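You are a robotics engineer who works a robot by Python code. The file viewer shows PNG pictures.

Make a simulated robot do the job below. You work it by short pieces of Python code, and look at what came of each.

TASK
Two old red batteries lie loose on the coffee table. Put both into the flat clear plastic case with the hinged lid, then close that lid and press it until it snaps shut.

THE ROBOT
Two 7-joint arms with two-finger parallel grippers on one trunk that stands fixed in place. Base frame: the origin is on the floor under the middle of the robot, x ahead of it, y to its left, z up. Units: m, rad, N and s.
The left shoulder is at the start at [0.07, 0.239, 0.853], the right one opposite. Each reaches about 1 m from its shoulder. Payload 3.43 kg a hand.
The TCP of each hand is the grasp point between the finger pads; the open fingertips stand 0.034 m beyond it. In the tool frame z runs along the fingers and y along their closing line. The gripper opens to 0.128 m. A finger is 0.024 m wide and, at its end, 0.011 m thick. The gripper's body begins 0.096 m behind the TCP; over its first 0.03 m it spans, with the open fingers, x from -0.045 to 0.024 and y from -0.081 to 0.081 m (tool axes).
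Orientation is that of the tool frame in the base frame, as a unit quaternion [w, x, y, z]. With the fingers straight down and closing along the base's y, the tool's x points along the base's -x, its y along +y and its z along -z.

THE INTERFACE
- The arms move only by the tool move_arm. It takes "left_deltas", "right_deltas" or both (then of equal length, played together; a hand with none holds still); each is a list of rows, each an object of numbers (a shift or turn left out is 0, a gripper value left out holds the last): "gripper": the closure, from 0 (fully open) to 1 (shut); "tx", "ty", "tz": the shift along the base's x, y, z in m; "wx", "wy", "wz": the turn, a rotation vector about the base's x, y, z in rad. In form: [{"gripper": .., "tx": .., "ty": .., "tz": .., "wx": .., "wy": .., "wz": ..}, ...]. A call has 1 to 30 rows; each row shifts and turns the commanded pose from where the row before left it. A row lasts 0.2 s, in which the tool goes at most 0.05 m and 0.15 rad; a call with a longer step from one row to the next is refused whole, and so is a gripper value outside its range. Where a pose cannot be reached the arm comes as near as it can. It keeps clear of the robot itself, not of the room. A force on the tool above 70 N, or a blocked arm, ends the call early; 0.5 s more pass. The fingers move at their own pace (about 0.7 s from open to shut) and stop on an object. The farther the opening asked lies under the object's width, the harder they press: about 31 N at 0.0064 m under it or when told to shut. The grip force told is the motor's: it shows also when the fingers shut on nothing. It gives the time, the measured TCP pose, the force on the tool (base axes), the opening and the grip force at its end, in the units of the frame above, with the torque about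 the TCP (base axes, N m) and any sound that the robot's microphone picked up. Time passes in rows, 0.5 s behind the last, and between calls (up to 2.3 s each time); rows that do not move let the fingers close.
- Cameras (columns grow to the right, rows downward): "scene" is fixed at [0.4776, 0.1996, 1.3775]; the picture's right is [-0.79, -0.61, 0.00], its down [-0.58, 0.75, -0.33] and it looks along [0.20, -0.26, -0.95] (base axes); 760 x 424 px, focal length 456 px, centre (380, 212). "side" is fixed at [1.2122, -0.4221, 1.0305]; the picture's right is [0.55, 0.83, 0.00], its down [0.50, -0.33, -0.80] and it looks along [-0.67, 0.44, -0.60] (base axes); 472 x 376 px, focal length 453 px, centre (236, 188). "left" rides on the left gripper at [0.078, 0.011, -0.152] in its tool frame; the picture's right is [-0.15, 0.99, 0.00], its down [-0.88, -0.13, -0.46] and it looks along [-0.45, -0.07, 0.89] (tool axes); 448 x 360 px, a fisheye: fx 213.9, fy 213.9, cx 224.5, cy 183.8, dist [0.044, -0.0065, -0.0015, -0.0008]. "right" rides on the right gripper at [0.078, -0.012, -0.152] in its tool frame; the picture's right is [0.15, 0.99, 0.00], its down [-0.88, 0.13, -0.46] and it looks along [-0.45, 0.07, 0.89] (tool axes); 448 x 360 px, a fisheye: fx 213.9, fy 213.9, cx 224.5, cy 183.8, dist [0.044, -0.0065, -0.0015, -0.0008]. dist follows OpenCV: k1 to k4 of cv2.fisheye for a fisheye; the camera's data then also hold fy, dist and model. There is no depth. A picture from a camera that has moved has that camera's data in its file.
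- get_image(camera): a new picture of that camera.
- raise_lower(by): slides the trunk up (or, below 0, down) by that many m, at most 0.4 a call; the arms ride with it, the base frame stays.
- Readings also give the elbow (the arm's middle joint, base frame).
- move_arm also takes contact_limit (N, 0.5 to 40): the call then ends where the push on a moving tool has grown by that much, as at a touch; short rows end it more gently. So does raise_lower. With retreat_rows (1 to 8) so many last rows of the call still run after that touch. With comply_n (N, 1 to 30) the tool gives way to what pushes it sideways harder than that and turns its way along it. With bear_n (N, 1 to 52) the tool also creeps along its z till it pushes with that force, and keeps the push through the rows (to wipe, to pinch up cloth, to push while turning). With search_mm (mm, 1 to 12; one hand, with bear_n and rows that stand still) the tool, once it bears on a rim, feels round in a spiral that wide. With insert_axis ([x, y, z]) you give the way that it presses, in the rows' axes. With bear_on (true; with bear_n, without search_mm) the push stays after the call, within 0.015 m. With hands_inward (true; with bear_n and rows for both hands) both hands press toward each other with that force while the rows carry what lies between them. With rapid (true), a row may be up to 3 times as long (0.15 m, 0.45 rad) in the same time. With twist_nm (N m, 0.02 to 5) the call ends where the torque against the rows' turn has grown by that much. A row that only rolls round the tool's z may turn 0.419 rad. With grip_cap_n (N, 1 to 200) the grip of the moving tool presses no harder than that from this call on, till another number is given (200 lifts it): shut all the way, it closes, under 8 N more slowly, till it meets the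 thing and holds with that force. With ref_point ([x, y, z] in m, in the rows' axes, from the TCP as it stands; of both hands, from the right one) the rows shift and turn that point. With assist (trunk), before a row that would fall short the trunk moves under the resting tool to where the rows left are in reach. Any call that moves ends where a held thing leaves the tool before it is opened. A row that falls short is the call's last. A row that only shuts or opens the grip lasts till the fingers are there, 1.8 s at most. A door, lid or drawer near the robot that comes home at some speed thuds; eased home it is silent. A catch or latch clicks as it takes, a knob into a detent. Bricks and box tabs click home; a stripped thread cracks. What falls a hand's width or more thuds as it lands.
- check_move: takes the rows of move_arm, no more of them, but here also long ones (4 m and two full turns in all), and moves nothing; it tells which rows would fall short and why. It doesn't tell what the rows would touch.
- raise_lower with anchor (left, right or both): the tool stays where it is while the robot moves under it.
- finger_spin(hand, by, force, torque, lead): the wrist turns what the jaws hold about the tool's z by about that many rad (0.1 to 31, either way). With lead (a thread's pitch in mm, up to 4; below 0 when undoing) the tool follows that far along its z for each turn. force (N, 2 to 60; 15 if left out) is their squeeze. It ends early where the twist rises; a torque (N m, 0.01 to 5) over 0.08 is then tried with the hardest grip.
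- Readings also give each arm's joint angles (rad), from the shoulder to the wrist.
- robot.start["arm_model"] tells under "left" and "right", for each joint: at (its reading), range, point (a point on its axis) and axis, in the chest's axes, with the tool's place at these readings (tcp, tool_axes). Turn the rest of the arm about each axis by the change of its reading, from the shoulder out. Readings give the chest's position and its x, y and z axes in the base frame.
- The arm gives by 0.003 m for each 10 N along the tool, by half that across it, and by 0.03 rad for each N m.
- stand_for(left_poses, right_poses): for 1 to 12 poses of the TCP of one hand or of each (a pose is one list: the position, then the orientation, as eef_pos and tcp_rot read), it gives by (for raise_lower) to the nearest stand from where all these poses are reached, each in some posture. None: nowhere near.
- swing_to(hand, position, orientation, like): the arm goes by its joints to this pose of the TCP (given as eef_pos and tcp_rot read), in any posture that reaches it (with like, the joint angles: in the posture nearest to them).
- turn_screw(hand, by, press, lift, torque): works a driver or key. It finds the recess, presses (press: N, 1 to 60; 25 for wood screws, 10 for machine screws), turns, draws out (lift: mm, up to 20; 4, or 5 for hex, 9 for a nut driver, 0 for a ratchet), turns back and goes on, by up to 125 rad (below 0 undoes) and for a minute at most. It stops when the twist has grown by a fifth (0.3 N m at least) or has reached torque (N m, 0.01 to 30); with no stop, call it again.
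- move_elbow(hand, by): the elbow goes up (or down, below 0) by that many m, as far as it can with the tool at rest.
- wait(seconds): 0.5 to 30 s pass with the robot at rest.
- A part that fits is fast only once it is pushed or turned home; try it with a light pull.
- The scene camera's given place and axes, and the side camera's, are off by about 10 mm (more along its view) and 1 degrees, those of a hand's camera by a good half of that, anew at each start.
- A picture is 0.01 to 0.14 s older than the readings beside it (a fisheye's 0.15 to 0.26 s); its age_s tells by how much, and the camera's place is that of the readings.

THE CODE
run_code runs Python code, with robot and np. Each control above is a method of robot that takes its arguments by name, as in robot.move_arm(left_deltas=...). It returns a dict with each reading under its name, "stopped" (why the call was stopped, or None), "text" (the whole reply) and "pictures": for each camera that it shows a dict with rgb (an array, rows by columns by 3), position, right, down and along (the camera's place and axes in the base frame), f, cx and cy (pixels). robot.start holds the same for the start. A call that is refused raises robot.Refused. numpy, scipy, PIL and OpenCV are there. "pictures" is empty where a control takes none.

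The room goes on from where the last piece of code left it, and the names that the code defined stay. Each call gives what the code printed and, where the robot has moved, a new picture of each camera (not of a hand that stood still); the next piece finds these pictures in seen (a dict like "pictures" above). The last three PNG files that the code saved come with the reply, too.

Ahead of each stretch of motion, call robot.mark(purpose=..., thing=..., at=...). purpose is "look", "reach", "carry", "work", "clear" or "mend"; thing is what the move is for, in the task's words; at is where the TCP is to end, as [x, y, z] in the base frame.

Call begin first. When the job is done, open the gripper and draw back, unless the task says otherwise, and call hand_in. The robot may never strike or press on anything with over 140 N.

Request:
begin()

```text
The code runs in /workdir/runs/start0.
time: 0.0
left_eef_pos: [0.6758, 0.2544, 0.7487]
left_tcp_rot: [-0.001, -0.001, 1.0, 0.0]
left_ft_force: [0.2, -0.5, -0.5]
left_torque: [-0.02, -0.04, -0.01]
left_width: 0.1281
left_gripper_force: 0.0
left_joint angles: [1.515, 0.6, -1.086, 1.459, 1.463, -2.012, 0.824]
left_elbow: [0.438, 0.4577, 0.8456]
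right_eef_pos: [0.6528, -0.311, 0.7631]
right_tcp_rot: [0.001, -0.001, 1.0, 0.0]
right_ft_force: [0.6, 0.4, -0.4]
right_torque: [-0.01, -0.02, -0.01]
right_width: 0.1282
right_gripper_force: 0.1
right_joint angles: [1.616, 0.752, -1.227, 1.529, -1.555, 1.944, -2.356]
right_elbow: [0.4045, -0.5104, 0.8811]
trunk travel left (down, up): [-0.333, 0.607]
chest position: [0.0042, 0.0005, 0.8531]
chest axes: [[1.0, 0.0, -0.0047], [0.0, 1.0, 0.0002], [0.0047, -0.0002, 1.0]]
at 0 s; pictures: scene, right, left, side
```

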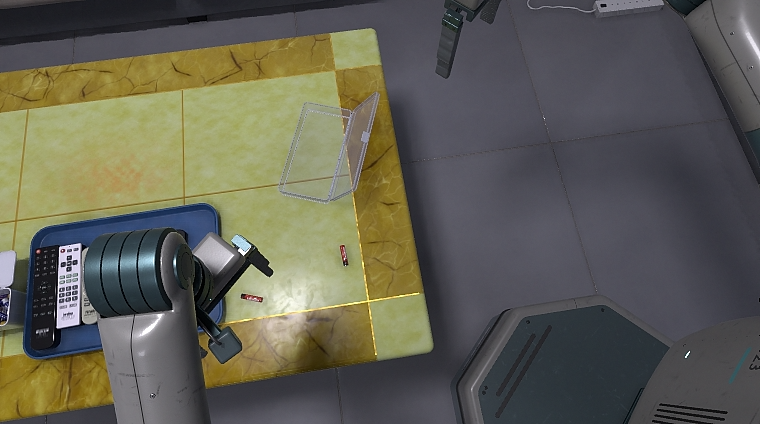

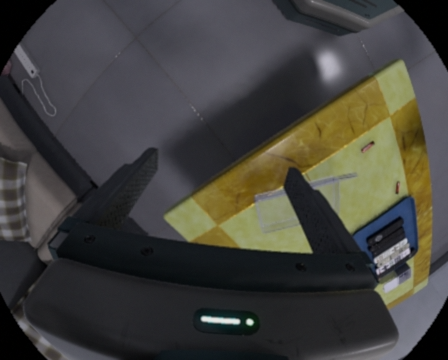

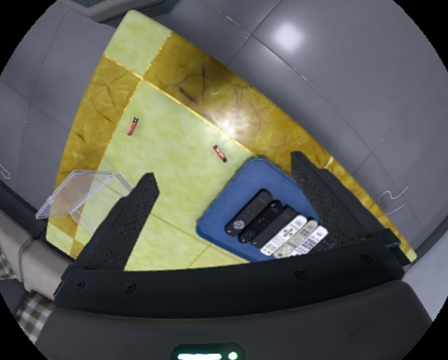

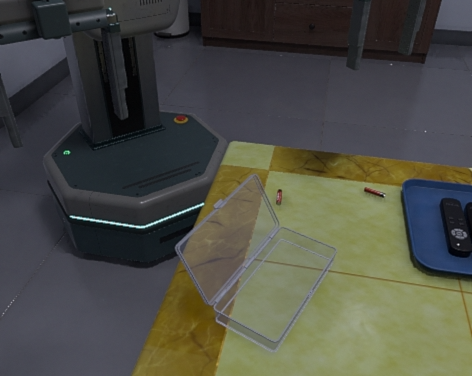

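```python
import cv2
from PIL import Image
S=robot.start
print(S.keys())
P=S['pictures']
for k,v in P.items():
    print(k,{a:(b if a!='rgb' else b.shape) for a,b in v.items()})
def crop(p,box,s,name):
    im=Image.fromarray(np.asarray(p['rgb']).astype(np.uint8)).crop(box)
    im=im.resize((im.width*s,im.height*s),Image.BICUBIC); im.save(name)
crop(P['scene'],(220,70,420,320),4,'a.png')
crop(P['side'],(160,160,400,370),4,'b.png')
crop(P['left'],(20,90,260,260),4,'c.png')
print(S['arm_model'])
```

```text
dict_keys(['stopped', 'text', 'time', 'left_eef_pos', 'left_tcp_rot', 'left_ft_force', 'left_torque', 'left_width', 'left_gripper_force', 'left_joint angles', 'left_elbow', 'right_eef_pos', 'right_tcp_rot', 'right_ft_force', 'right_torque', 'right_width', 'right_gripper_force', 'right_joint angles', 'right_elbow', 'trunk travel left (down, up)', 'chest position', 'chest axes', 'pictures', 'arm_model'])
scene {'position': array([0.4776, 0.1996, 1.3775]), 'right': array([-0.7934, -0.6087,  0.    ]), 'down': array([-0.5753,  0.7499, -0.3265]), 'along': array([ 0.1987, -0.259 , -0.9452]), 'f': 456.3, 'cx': 380.0, 'cy': 212.0, 'age_s': 0.101, 'rgb': (424, 760, 3)}
right {'position': array([ 0.5744, -0.3233,  0.9162]), 'right': array([-1.472e-01,  9.891e-01, -5.000e-04]), 'down': array([0.8801, 0.1311, 0.4563]), 'along': array([ 0.4514,  0.0667, -0.8898]), 'f': 213.9, 'cx': 224.5, 'cy': 183.8, 'fy': 213.9, 'dist': array([ 0.044 , -0.0065, -0.0015, -0.0008]), 'model': 'fisheye', 'age_s': 0.209, 'rgb': (360, 448, 3)}
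left {'position': array([0.5968, 0.266 , 0.902 ]), 'right': array([1.448e-01, 9.894e-01, 4.000e-04]), 'down': array([ 0.881 , -0.1292,  0.4551]), 'along': array([ 0.4503, -0.0656, -0.8904]), 'f': 213.9, 'cx': 224.5, 'cy': 183.8, 'fy': 213.9, 'dist': array([ 0.044 , -0.0065, -0.0015, -0.0008]), 'model': 'fisheye', 'age_s': 0.239, 'rgb': (360, 448, 3)}
side {'position': array([ 1.2122, -0.4221,  1.0305]), 'right': array([0.5541, 0.8324, 0.    ]), 'down': array([ 0.4978, -0.3314, -0.8015]), 'along': array([-0.6672,  0.4441, -0.5981]), 'f': 453.0, 'cx': 236.0, 'cy': 188.0, 'age_s': 0.084, 'rgb': (376, 472, 3)}
{'left': {'at': [1.5146, 0.59987, -1.08559, 1.45944, 1.46293, -2.01289, 0.82432], 'range': [[-1.15192, 2.96706], [-0.40143, 2.56563], [-2.56563, 2.56563], [0.03491, 2.51327], [-2.86234, 2.86234], [-2.00713, 2.00713], [-3.00197, 3.00197]], 'point': [[0.066, 0.1635, 0.0006], [0.066, 0.2396, 0.0006], [0.1719, 0.3122, -0.0049], [0.4362, 0.4577, -0.0033], [0.5268, 0.4073, 0.0404], [0.6667, 0.2556, 0.1394], [0.6672, 0.2556, 0.0844]], 'axis': [[0.0, -1.0, 0.0002], [0.0515, 0.0002, 0.9987], [-0.8243, -0.5646, 0.0426], [0.2175, -0.3852, -0.8969], [-0.6112, 0.6627, -0.4328], [-0.7332, -0.68, -0.0057], [-0.008, 0.0002, 1.0]], 'slides': [False, False, False, False, False, False, False], 'tcp': [0.6686, 0.2555, -0.0966], 'tool_axes': [[-1.0, -0.0013, -0.008], [-0.0013, 1.0, -0.0002], [0.008, -0.0002, -1.0]]}, 'right': {'at': [1.61687, 0.75171, -1.22662, 1.52856, -1.55491, 1.9443, -2.35637], 'range': [[-1.15192, 2.96706], [-0.40143, 2.56563], [-2.56563, 2.56563], [0.03491, 2.51327], [-2.86234, 2.86234], [-2.00713, 2.00713], [-3.00197, 3.00197]], 'point': [[0.066, -0.1631, 0.0007], [0.066, -0.2392, 0.0007], [0.1597, -0.327, 0.0055], [0.3989, -0.5094, 0.0287], [0.4924, -0.4617, 0.0694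], [0.6424, -0.311, 0.1542], [0.6429, -0.311, 0.0992]], 'axis': [[0.0, -1.0, 0.0002], [0.0507, -0.0002, -0.9987], [0.7295, -0.6829, 0.0372], [-0.2779, -0.2463, 0.9285], [0.6551, 0.6583, 0.3707], [-0.7069, 0.7073, -0.0068], [0.0093, -0.0003, -1.0]], 'slides': [False, False, False, False, False, False, False], 'tcp': [0.6446, -0.3111, -0.0818], 'tool_axes': [[-1.0, 0.0001, -0.0093], [0.0001, 1.0, -0.0003], [0.0093, -0.0003, -1.0]]}}
at 0 s; pictures: a.png, b.png, c.png
```

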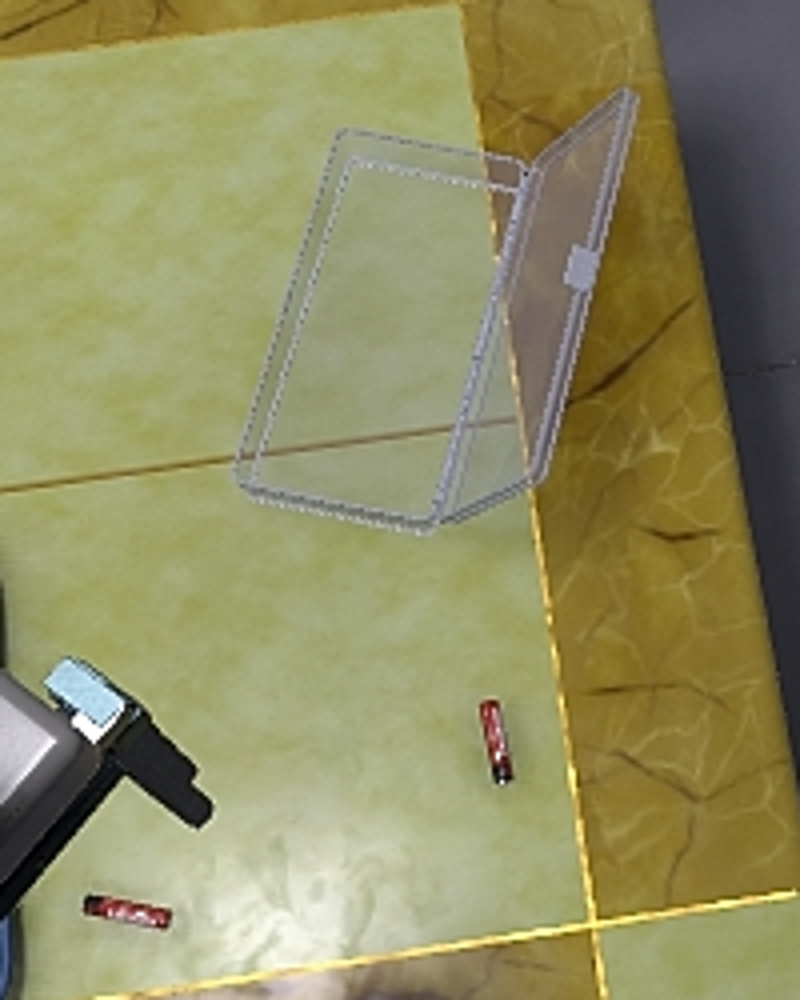

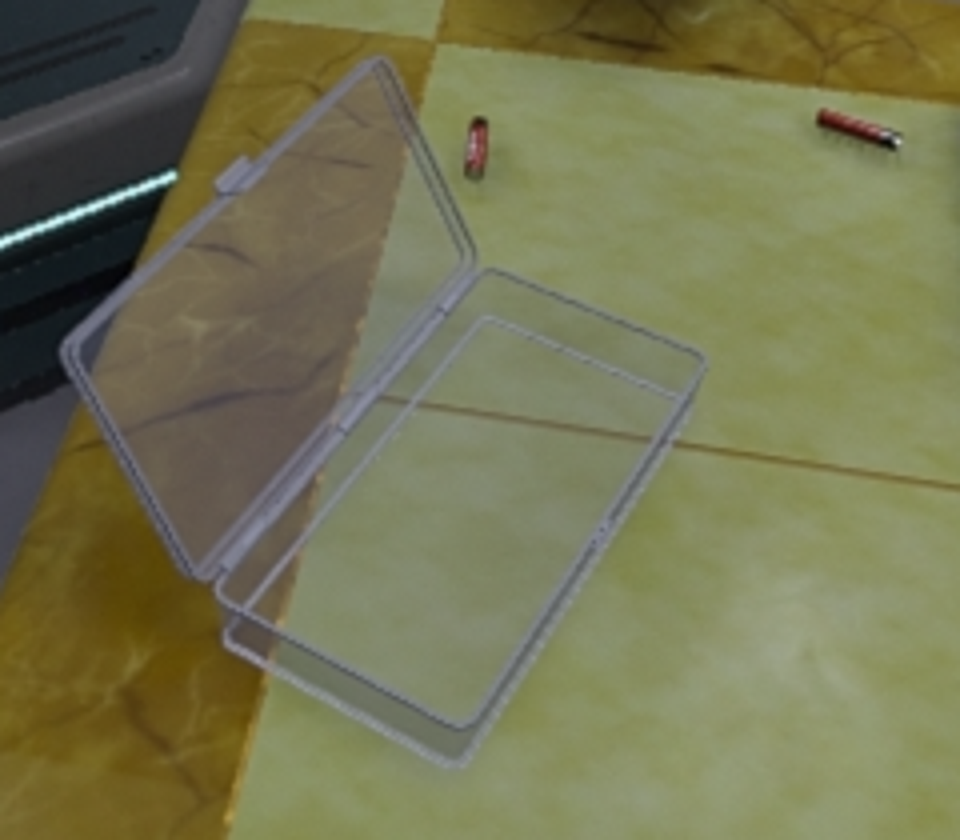

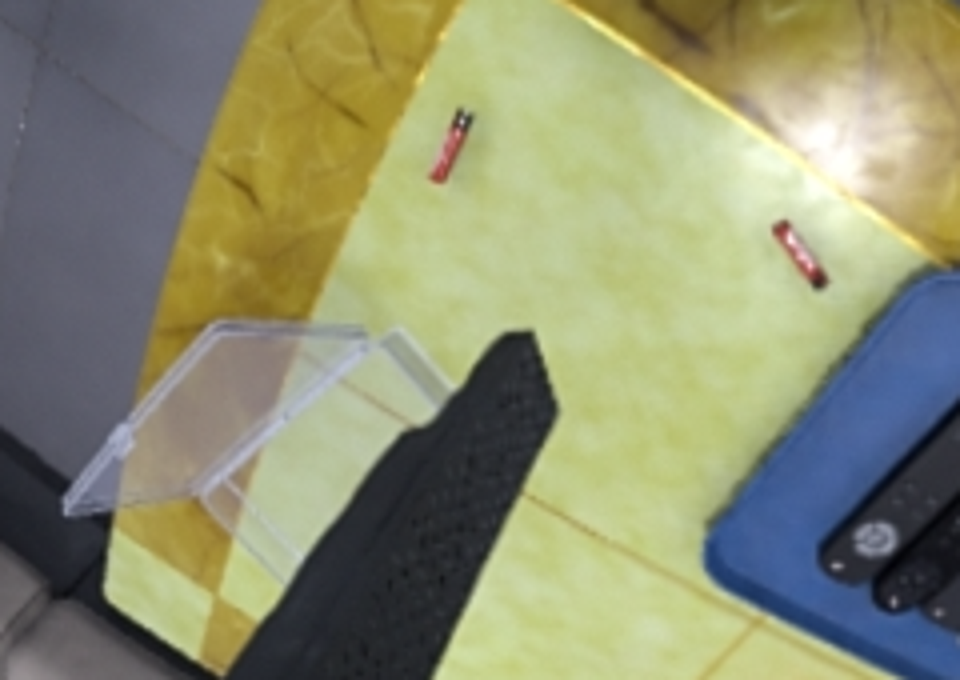

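```python
def getp(cam):
    r=robot.get_image(camera=cam)
    return r['pictures'][cam]
def avg(cam,n=6):
    ps=[getp(cam) for _ in range(n)]
    p=dict(ps[-1]); p['rgb']=np.mean([np.asarray(q['rgb'],float) for q in ps],0)
    return p
P0={c:avg(c) for c in ['scene','side','left','right']}
from PIL import ImageDraw
def crop(p,box,s,name,pts=None,grid=10):
    im=Image.fromarray(np.clip(np.asarray(p['rgb']),0,255).astype(np.uint8)).crop(box)
    im=im.resize((im.width*s,im.height*s),Image.BICUBIC)
    d=ImageDraw.Draw(im)
    if grid:
        for x in range((box[0]//grid+1)*grid,box[2],grid):
            d.line([((x-box[0])*s,0),((x-box[0])*s,6)],fill=(255,255,255))
            if x%(2*grid)==0: d.text(((x-box[0])*s-8,7),str(x),fill=(255,255,255))
        for y in range((box[1]//grid+1)*grid,box[3],grid):
            d.line([(0,(y-box[1])*s),(6,(y-box[1])*s)],fill=(255,255,255))
            if y%(2*grid)==0: d.text((8,(y-box[1])*s-5),str(y),fill=(255,255,255))
    if pts is not None:
        for u,v in pts:
            x,y=(u-box[0])*s,(v-box[1])*s
            d.ellipse([x-2,y-2,x+2,y+2],outline=(255,0,255))
    im.save(name)
crop(P0['scene'],(160,10,450,380),3,'a.png')
crop(P0['right'],(150,50,440,320),4,'b.png')
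crop(P0['left'],(20,0,320,280),4,'c.png')
```

```text
at 0 s; pictures: a.png, b.png, c.png
```

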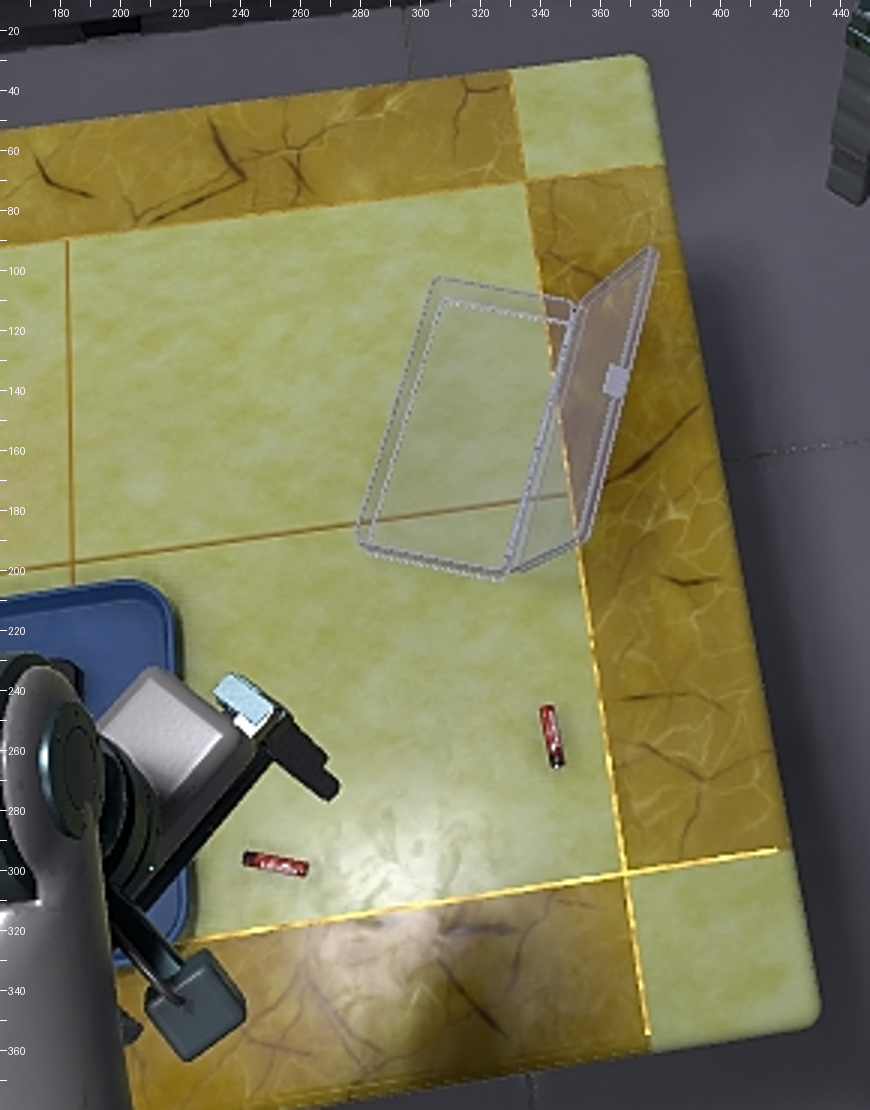

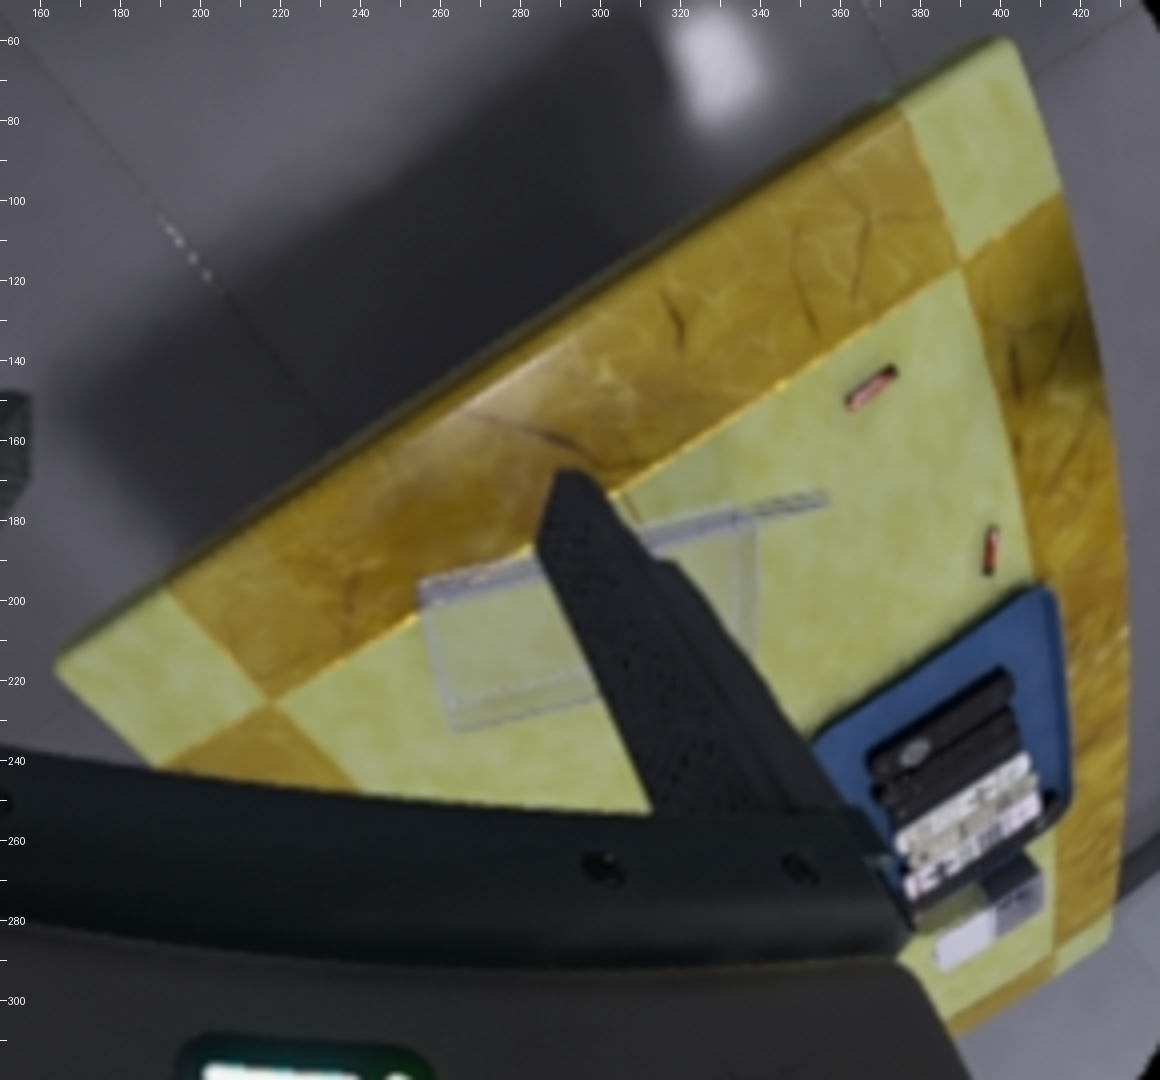

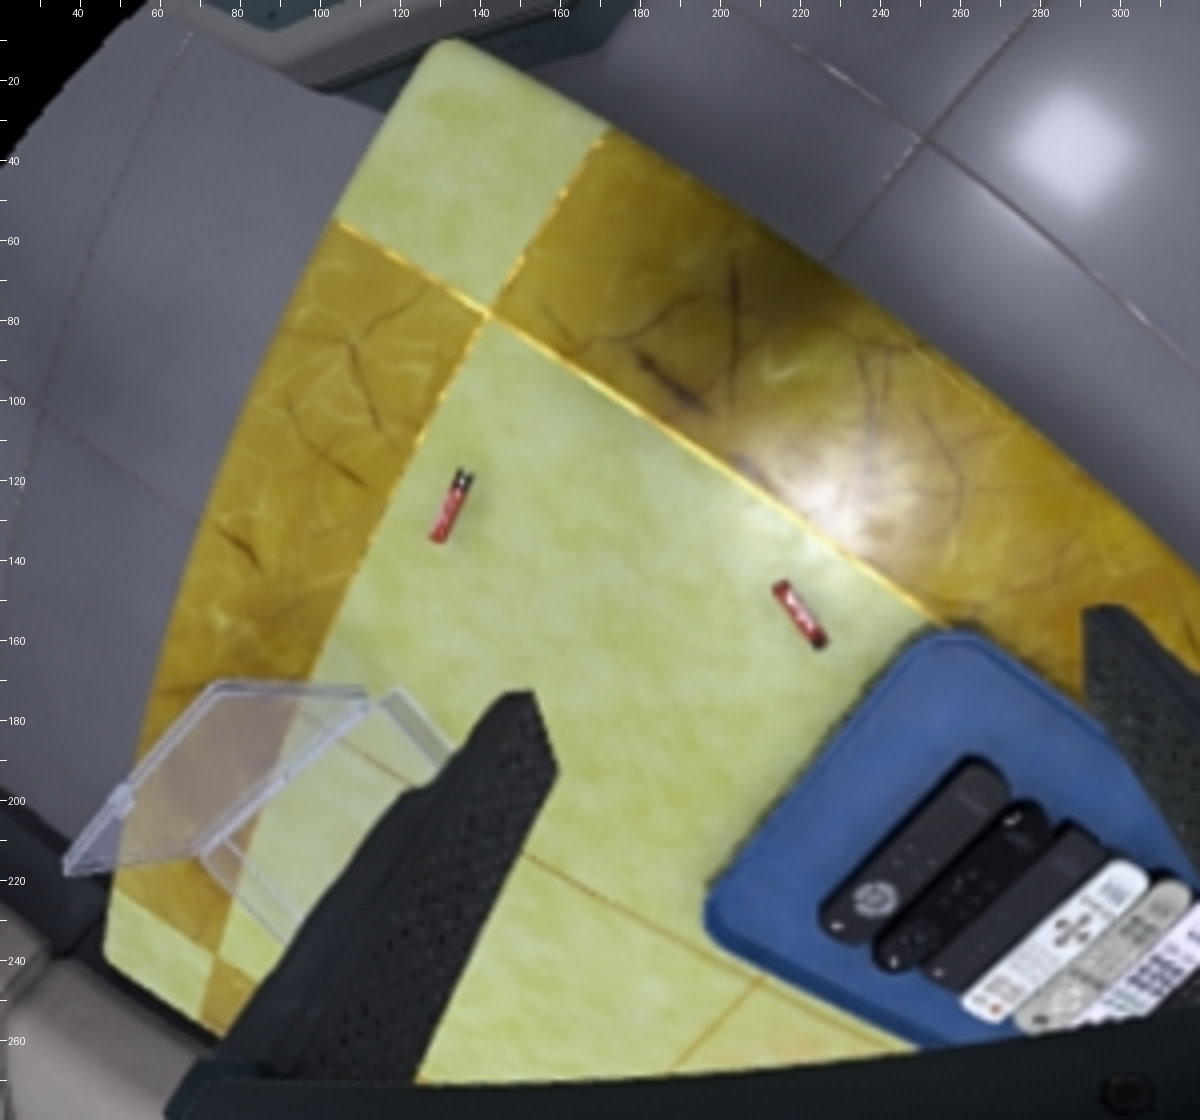

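```python
crop(P0['side'],(160,130,472,376),4,'a.png')
crop(P0['scene'],(265,80,395,215),8,'b.png')
crop(P0['scene'],(0,190,280,380),4,'c.png')
```

```text
at 0 s; pictures: a.png, b.png, c.png
```

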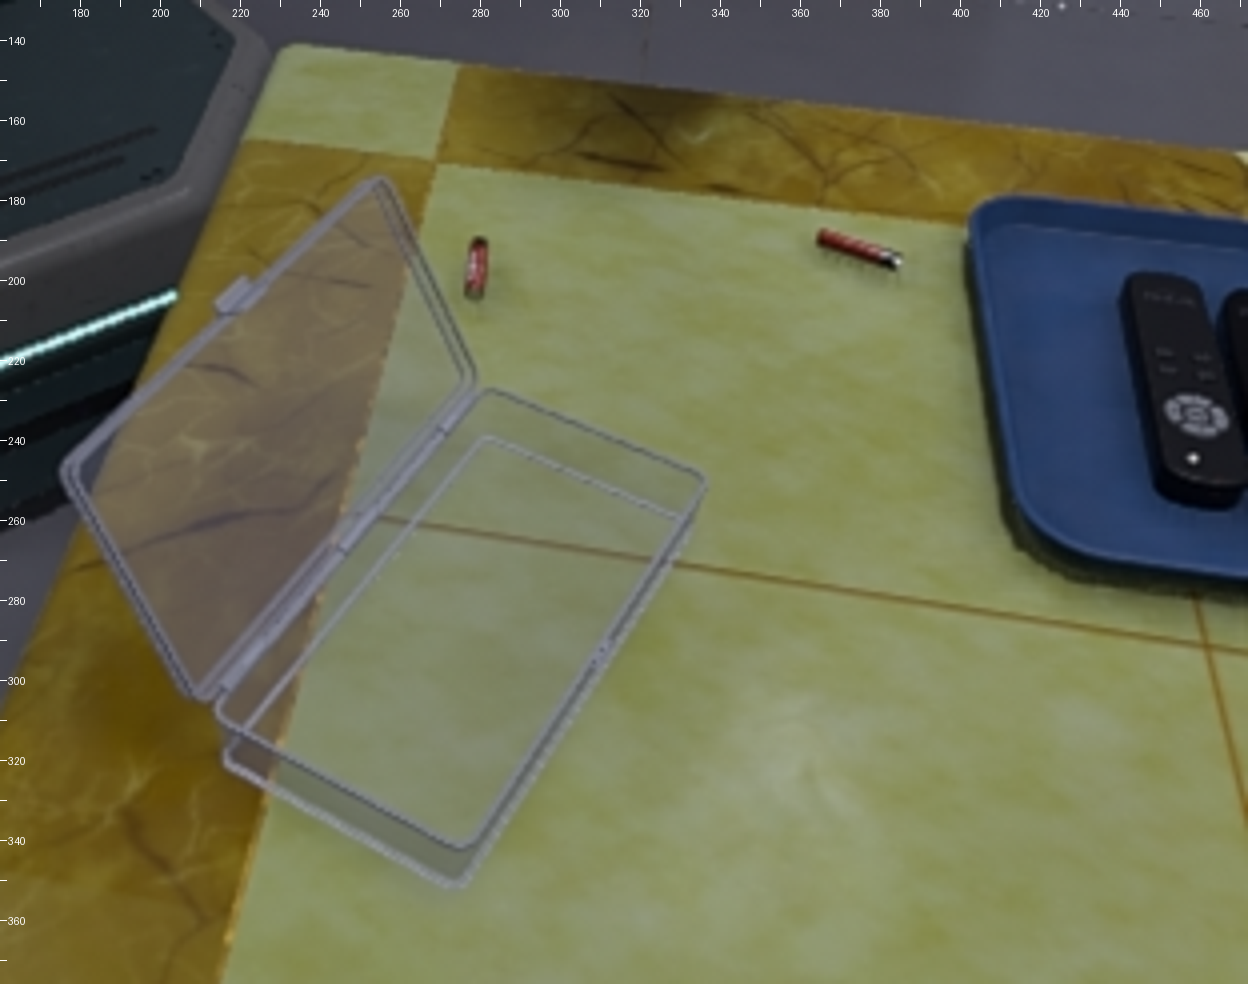

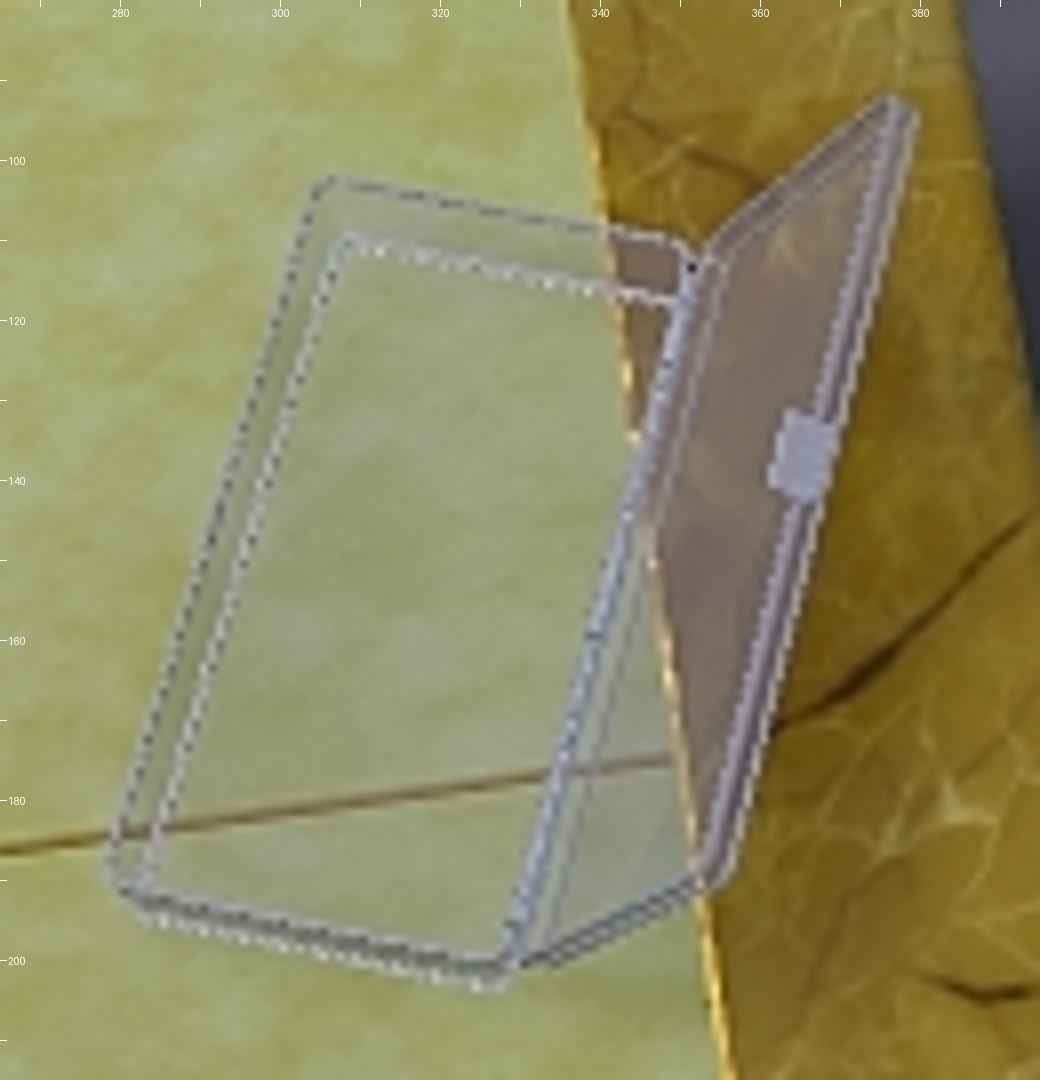

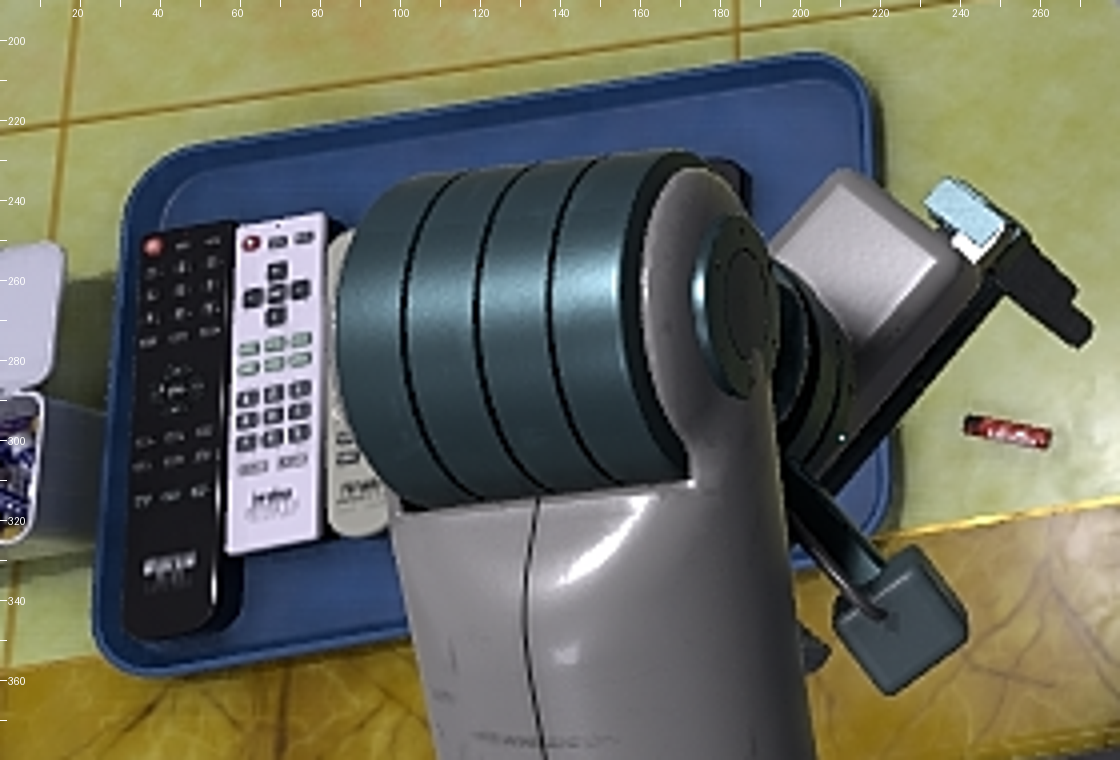

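```python
from scipy.spatial.transform import Rotation as Rot
from scipy.optimize import least_squares
np.set_printoptions(precision=4,suppress=True,linewidth=150)
def camR(p):
    R=np.array([p['right'],p['down'],p['along']],float).T
    U,_,V=np.linalg.svd(R); return U@V
def campose(p,e=None):
    R=camR(p); t=np.array(p['position'],float)
    if e is not None:
        t=t+R@e[:3]; R=R@Rot.from_rotvec(e[3:]).as_matrix()
    return R,t
def proj(p,X,e=None):
    R,t=campose(p,e); c=(np.atleast_2d(X)-t)@R
    if p.get('model')=='fisheye':
        r=np.hypot(c[:,0],c[:,1]); th=np.arctan2(r,c[:,2]); k=p['dist']
        td=th*(1+k[0]*th**2+k[1]*th**4+k[2]*th**6+k[3]*th**8)
        return np.stack([p['cx']+p['f']*td*c[:,0]/r,p['cy']+p['f']*td*c[:,1]/r],1)
    return np.stack([p['cx']+p['f']*c[:,0]/c[:,2],p['cy']+p['f']*c[:,1]/c[:,2]],1)
def ray(p,uv,e=None):
    R,t=campose(p,e); x=(uv[0]-p['cx'])/p['f']; y=(uv[1]-p['cy'])/p['f']
    if p.get('model')=='fisheye':
        td=np.hypot(x,y); th=td; k=p['dist']
        for _ in range(30): th=td/(1+k[0]*th**2+k[1]*th**4+k[2]*th**6+k[3]*th**8)
        d=np.array([np.sin(th)*x/td,np.sin(th)*y/td,np.cos(th)])
    else:
        d=np.array([x,y,1.]); d/=np.linalg.norm(d)
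    return t,R@d
def onz(p,uv,z,e=None):
    t,d=ray(p,uv,e); return t+d*(z-t[2])/d[2]
VIEWS={c:(c,P0[c]) for c in P0}
OBS={
'T1':dict(scene=(368.7,301.3),side=(269.3,170.3),left=(142,78.8),right=(390,116.3)),
'T2':dict(scene=(335.3,70.7),left=(74,239),right=(218,225.5)),
'T3':dict(scene=(184.2,197.6),side=(461.8,291.5),left=(210,244.8)),
'T4':dict(scene=(349.3,174.8),side=(246.3,257.8),right=(305.5,172.5)),
'Ak':dict(scene=(345.7,265.7),side=(279.8,190.3),left=(136.3,117.3),right=(373.5,142.5)),
'Ar':dict(scene=(342.2,245),side=(278.6,203.3),left=(129.3,135.5),right=(361.7,151.5)),
'Bk':dict(scene=(241,296.2),side=(384.5,195.5),left=(225.3,161),right=(397,193.3)),
'Br':dict(scene=(262.7,299.7),side=(364.5,189),left=(214.8,145.8),right=(398.2,181.5)),
'C1':dict(scene=(304.5,101.5),side=(276.5,343.5),right=(262.5,233)),
'C2':dict(scene=(277.8,191.5),side=(337.5,249)),
'C3':dict(scene=(328.3,201.5),side=(281,226.3)),
'C4':dict(scene=(351.5,110.5),side=(213,308.5)),
'L1':dict(scene=(354.3,190.5),side=(254.7,173.3),left=(74,171),right=(357,174.3)),
'L2':dict(scene=(378,92),side=(175.5,247),left=(35.5,217.5)),
'tab':dict(scene=(365.3,136.8),side=(219,203.7),left=(50.5,200)),
}
def BA(verbose=True):
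    cams=['scene','side','left','right']; names=list(OBS)
    def tri(n):
        A=np.zeros((3,3));b=np.zeros(3)
        for v,uv in OBS[n].items():
            t,d=ray(VIEWS[v][1],uv); M=np.eye(3)-np.outer(d,d); A+=M;b+=M@t
        return np.linalg.solve(A,b)
    x0=np.concatenate([np.zeros(24),[0.45]]+[tri(n) for n in names])
    def res(x):
        E={c:x[6*i:6*i+6] for i,c in enumerate(cams)}; zt=x[24]; r=[]
        for c in cams:
            s=1 if c in('scene','side') else 0.55
            r+=list(E[c][:3]/(np.array([.006,.006,.01])*s))+list(E[c][3:]/(0.011*s))
        for i,n in enumerate(names):
            X=x[25+3*i:28+3*i]
            for v,uv in OBS[n].items():
                c,p=VIEWS[v]; r+=list((proj(p,X,E[c])[0]-uv)/(0.5 if n[0] in 'TAB' else 0.9))
            if n[0]=='T': r.append((X[2]-zt)/0.0003)
            if n[0] in 'AB': r.append((X[2]-zt-0.0053)/0.0005)
        return np.array(r)
    s=least_squares(res,x0,x_scale=0.01); x=s.x
    cov=np.linalg.inv(s.jac.T@s.jac); sd=np.sqrt(np.diag(cov))
    E={c:x[6*i:6*i+6] for i,c in enumerate(cams)}; X={n:x[25+3*i:28+3*i] for i,n in enumerate(names)}
    if verbose:
        print('cost',s.cost,len(s.fun)-len(x),'table z',x[24],sd[24])
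        for c in cams: print(c,E[c])
        for i,n in enumerate(names): print(n,X[n],sd[25+3*i:28+3*i])
    return E,X,x[24]
E,X,ZT=BA()
for a,b in [('Ak','Ar'),('Bk','Br'),('C1','C2'),('C2','C3'),('C3','C4'),('C4','C1'),('L1','L2'),('L1','C3'),('L2','C4')]:
    d=X[a]-X[b]; print(a,b,np.linalg.norm(d),np.degrees(np.arctan2(d[1],d[0])),(X[a]+X[b])/2)
```

```text
cost 18.31934932998516 58 table z 0.4527217092976396 0.004846663381828521
scene [ 0.0072  0.0015 -0.0008 -0.0046  0.0173  0.0131]
side [ 0.0031  0.002   0.0002 -0.0016 -0.003  -0.0153]
left [-0.0003 -0.0005  0.0043  0.003   0.0023  0.0073]
right [ 0.0005  0.0019 -0.0041 -0.0061 -0.0022 -0.0039]
T1 [0.5561 0.103  0.4527] [0.0031 0.0028 0.0049]
T2 [ 0.9471 -0.2868  0.4527] [0.0042 0.0035 0.0049]
T3 [1.0065 0.1631 0.4527] [0.0043 0.0032 0.0048]
T4 [ 0.7541 -0.0925  0.4527] [0.0031 0.0026 0.0048]
Ak [0.6347 0.0729 0.4581] [0.003  0.0027 0.0049]
Ar [0.668  0.0441 0.4581] [0.003  0.0027 0.0048]
Bk [0.7643 0.2459 0.4581] [0.0033 0.0033 0.0049]
Br [0.7259 0.227  0.458 ] [0.0032 0.0032 0.0049]
C1 [ 0.9357 -0.1653  0.481 ] [0.0038 0.003  0.0049]
C2 [0.8431 0.0361 0.4802] [0.0036 0.003  0.005 ]
C3 [ 0.7442 -0.0099  0.4797] [0.0033 0.0029 0.0051]
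C4 [ 0.8377 -0.2095  0.4823] [0.0036 0.0031 0.005 ]
L1 [ 0.6903 -0.036   0.5745] [0.0029 0.0026 0.0042]
L2 [ 0.7815 -0.2351  0.5757] [0.0033 0.0031 0.0043]
tab [ 0.7382 -0.1357  0.582 ] [0.0031 0.0028 0.0042]
Ak Ar 0.04403668661816788 139.12723119520084 [0.6513 0.0585 0.4581]
Bk Br 0.04284111658181434 26.20130650389448 [0.7451 0.2364 0.4581]
C1 C2 0.22170886488083716 -65.3137363314903 [ 0.8894 -0.0646  0.4806]
C2 C3 0.10909184919918934 24.971246782842922 [0.7936 0.0131 0.4799]
C3 C4 0.22043056575458314 115.0996116136223 [ 0.7909 -0.1097  0.481 ]
C4 C1 0.10751025988533619 -155.7162997679095 [ 0.8867 -0.1874  0.4816]
L1 L2 0.21898991084905312 114.6139266531567 [ 0.7359 -0.1356  0.5751]
L1 C3 0.11209591135536723 -154.1462347335105 [ 0.7172 -0.023   0.5271]
L2 C4 0.11195350195492573 -155.50322874816203 [ 0.8096 -0.2223  0.529 ]
at 0 s; pictures: none, as the robot has not moved
```

```python
R0=np.diag([-1.,1,-1])
def Rt(yaw,pitch):
    # pitch>0: fingers point forward along the heading
    return Rot.from_euler('z',yaw,degrees=True).as_matrix()@Rot.from_euler('y',-pitch,degrees=True).as_matrix()@R0
def quat(R):
    q=Rot.from_matrix(R).as_quat(); return [float(q[3]),float(q[0]),float(q[1]),float(q[2])]
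def q2R(q): return Rot.from_quat([q[1],q[2],q[3],q[0]]).as_matrix()
AM=S['arm_model']
def fk(hand,q):
    m=AM[hand]; R=np.eye(3); t=np.zeros(3); pts=[]
    for i in range(7):
        p=np.array(m['point'][i]); a=np.array(m['axis'][i]); a=a/np.linalg.norm(a)
        pts.append(R@p+t)
        Ri=Rot.from_rotvec(a*(q[i]-m['at'][i])).as_matrix()
        t=R@(p-Ri@p)+t; R=R@Ri
    return np.array(pts),R@np.array(m['tcp'])+t,R@np.array(m['tool_axes']).T
for j4 in [0.035,0.2,0.4,0.6,0.8,1.0]:
    q=list(AM['left']['at']); q[3]=j4; pts,_,_=fk('left',q); print(j4,np.linalg.norm(pts[5]-pts[1]))
th=np.radians(24.8); nv=np.array([np.cos(th),np.sin(th),0]); hv=np.array([-np.sin(th),np.cos(th),0]); zv=np.array([0,0,1.])
H=(X['C3']+X['C4'])/2
lidang=np.radians(122)
lid=np.array([H+hv*h+r*(np.cos(lidang)*nv+np.sin(lidang)*zv) for h in np.linspace(-.11,.11,45) for r in np.linspace(0,.114,24)]+[X['tab']+0.008*nv+0.004*zv+hv*h for h in(-.011,0,.011)])
def clear(p,R,hand='left'):
    L=(lid-p)@R
    lo=np.array([-.045,-.085,-.2]);hi=np.array([.024,.085,-.096])
    d=np.linalg.norm(np.maximum(0,np.maximum(lo-L,L-hi)),axis=1).min()
    c=np.linalg.norm(L-np.array([.082,.011 if hand=='left' else -.012,-.16]),axis=1).min()-0.03
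    return d,c
sh=np.array([0.07,0.239,0.853])
for h in(0.06,0.02):
  for yaw in(25,0,-20,-41,-55):
    for pitch in(15,20,25,30):
        R=Rt(yaw,pitch); tip=H+nv*0.063+hv*h; tip[2]=ZT+0.008; p=tip-R[:,2]*0.03
        w=p-R[:,2]*0.236
        print(h,yaw,pitch,'reach %.3f'%np.linalg.norm(w-sh),'body %.3f cam %.3f'%clear(p,R))
```

```text
0.035 0.7660367824832853
0.2 0.7677545411972971
0.4 0.7629362525636841
0.6 0.7506064185469992
0.8 0.730893856913762
1.0 0.7040053316033067
0.06 25 15 reach 0.764 body 0.054 cam 0.016
0.06 25 20 reach 0.751 body 0.040 cam 0.008
0.06 25 25 reach 0.739 body 0.026 cam 0.007
0.06 25 30 reach 0.729 body 0.012 cam 0.013
0.06 0 15 reach 0.747 body 0.024 cam 0.019
0.06 0 20 reach 0.728 body 0.013 cam 0.009
0.06 0 25 reach 0.711 body 0.008 cam 0.005
0.06 0 30 reach 0.694 body 0.000 cam 0.008
0.06 -20 15 reach 0.743 body 0.020 cam 0.047
0.06 -20 20 reach 0.722 body 0.011 cam 0.043
0.06 -20 25 reach 0.703 body 0.003 cam 0.043
0.06 -20 30 reach 0.686 body 0.000 cam 0.046
0.06 -41 15 reach 0.748 body 0.019 cam 0.087
0.06 -41 20 reach 0.729 body 0.013 cam 0.087
0.06 -41 25 reach 0.712 body 0.006 cam 0.089
0.06 -41 30 reach 0.696 body 0.002 cam 0.091
0.06 -55 15 reach 0.756 body 0.025 cam 0.112
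0.06 -55 20 reach 0.741 body 0.020 cam 0.113
0.06 -55 25 reach 0.726 body 0.018 cam 0.115
0.06 -55 30 reach 0.714 body 0.017 cam 0.118
0.02 25 15 reach 0.794 body 0.053 cam 0.015
0.02 25 20 reach 0.781 body 0.040 cam 0.008
0.02 25 25 reach 0.770 body 0.026 cam 0.007
0.02 25 30 reach 0.760 body 0.012 cam 0.013
0.02 0 15 reach 0.776 body 0.030 cam 0.017
0.02 0 20 reach 0.757 body 0.017 cam 0.004
0.02 0 25 reach 0.740 body 0.004 cam -0.006
0.02 0 30 reach 0.724 body 0.000 cam -0.006
0.02 -20 15 reach 0.771 body 0.012 cam 0.031
0.02 -20 20 reach 0.750 body 0.003 cam 0.019
0.02 -20 25 reach 0.731 body 0.003 cam 0.010
0.02 -20 30 reach 0.713 body 0.000 cam 0.008
0.02 -41 15 reach 0.775 body 0.019 cam 0.068
0.02 -41 20 reach 0.756 body 0.013 cam 0.063
0.02 -41 25 reach 0.738 body 0.006 cam 0.060
0.02 -41 30 reach 0.722 body 0.002 cam 0.058
0.02 -55 15 reach 0.783 body 0.025 cam 0.095
0.02 -55 20 reach 0.767 body 0.020 cam 0.092
0.02 -55 25 reach 0.752 body 0.016 cam 0.090
0.02 -55 30 reach 0.738 body 0.011 cam 0.089
at 0 s; pictures: none, as the robot has not moved
```

```python
def tips(r,hand):
    p=np.array(r[hand+'_eef_pos']);R=q2R(r[hand+'_tcp_rot']);w=r[hand+'_width']/2
    return np.array([p+R@np.array([x,s*(w+y),0.034]) for s in(-1,1) for x in(-.012,.012) for y in(0,.011)])
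def tile(items,name):
    ims=[]
    for p,box,s,pts in items:
        crop(p,box,s,'/tmp/t.png',pts); ims.append(Image.open('/tmp/t.png').copy())
    W=sum(i.width for i in ims);Hh=max(i.height for i in ims); o=Image.new('RGB',(W,Hh));x=0
    for i in ims: o.paste(i,(x,0));x+=i.width
    o.save(name)
def gam(p,g=0.6):
    q=dict(p); q['rgb']=255*(np.asarray(p['rgb'],float)/255)**g; return q
T=np.vstack([tips(S,'left'),tips(S,'right')])
ps=proj(P0['side'],T,E['side']);pc=proj(P0['scene'],T,E['scene'])
tile([(gam(P0['side']),(335,0,430,85),7,ps),(gam(P0['side']),(100,50,145,135),7,ps),(gam(P0['side']),(0,80,40,165),7,ps)],'a.png')
tile([(gam(P0['scene']),(225,225,285,290),8,pc),(gam(P0['scene']),(420,20,480,90),8,pc),(gam(P0['scene']),(185,320,245,375),8,pc)],'b.png')
crop(gam(P0['left']),(50,120,400,290),4,'c.png',proj(P0['left'],tips(S,'left'),E['left']))
def tcp_for(c,R,depth=0.031): return np.array(c)-R[:,2]*depth
for yaw,pitch in[(10,15),(15,15),(25,15),(10,18)]:
    R=Rt(yaw,pitch); c=H+nv*0.055+hv*0.035; c[2]=ZT+0.008
    print(yaw,pitch,clear(tcp_for(c,R),R),robot.stand_for(left_poses=[list(map(float,tcp_for(c,R)))+quat(R)])['text'])
```

```text
10 15 (np.float64(0.030623295574592445), np.float64(0.016738617150233955)) by: None
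15 15 (np.float64(0.03642682570569975), np.float64(0.017322217479893133)) by: None
25 15 (np.float64(0.045800830619348774), np.float64(0.018173769198136534)) by: None
10 18 (np.float64(0.022993429441834308), np.float64(0.011854270082345512)) by: None
at 0 s; pictures: scene, side, t.png, b.png, c.png
```

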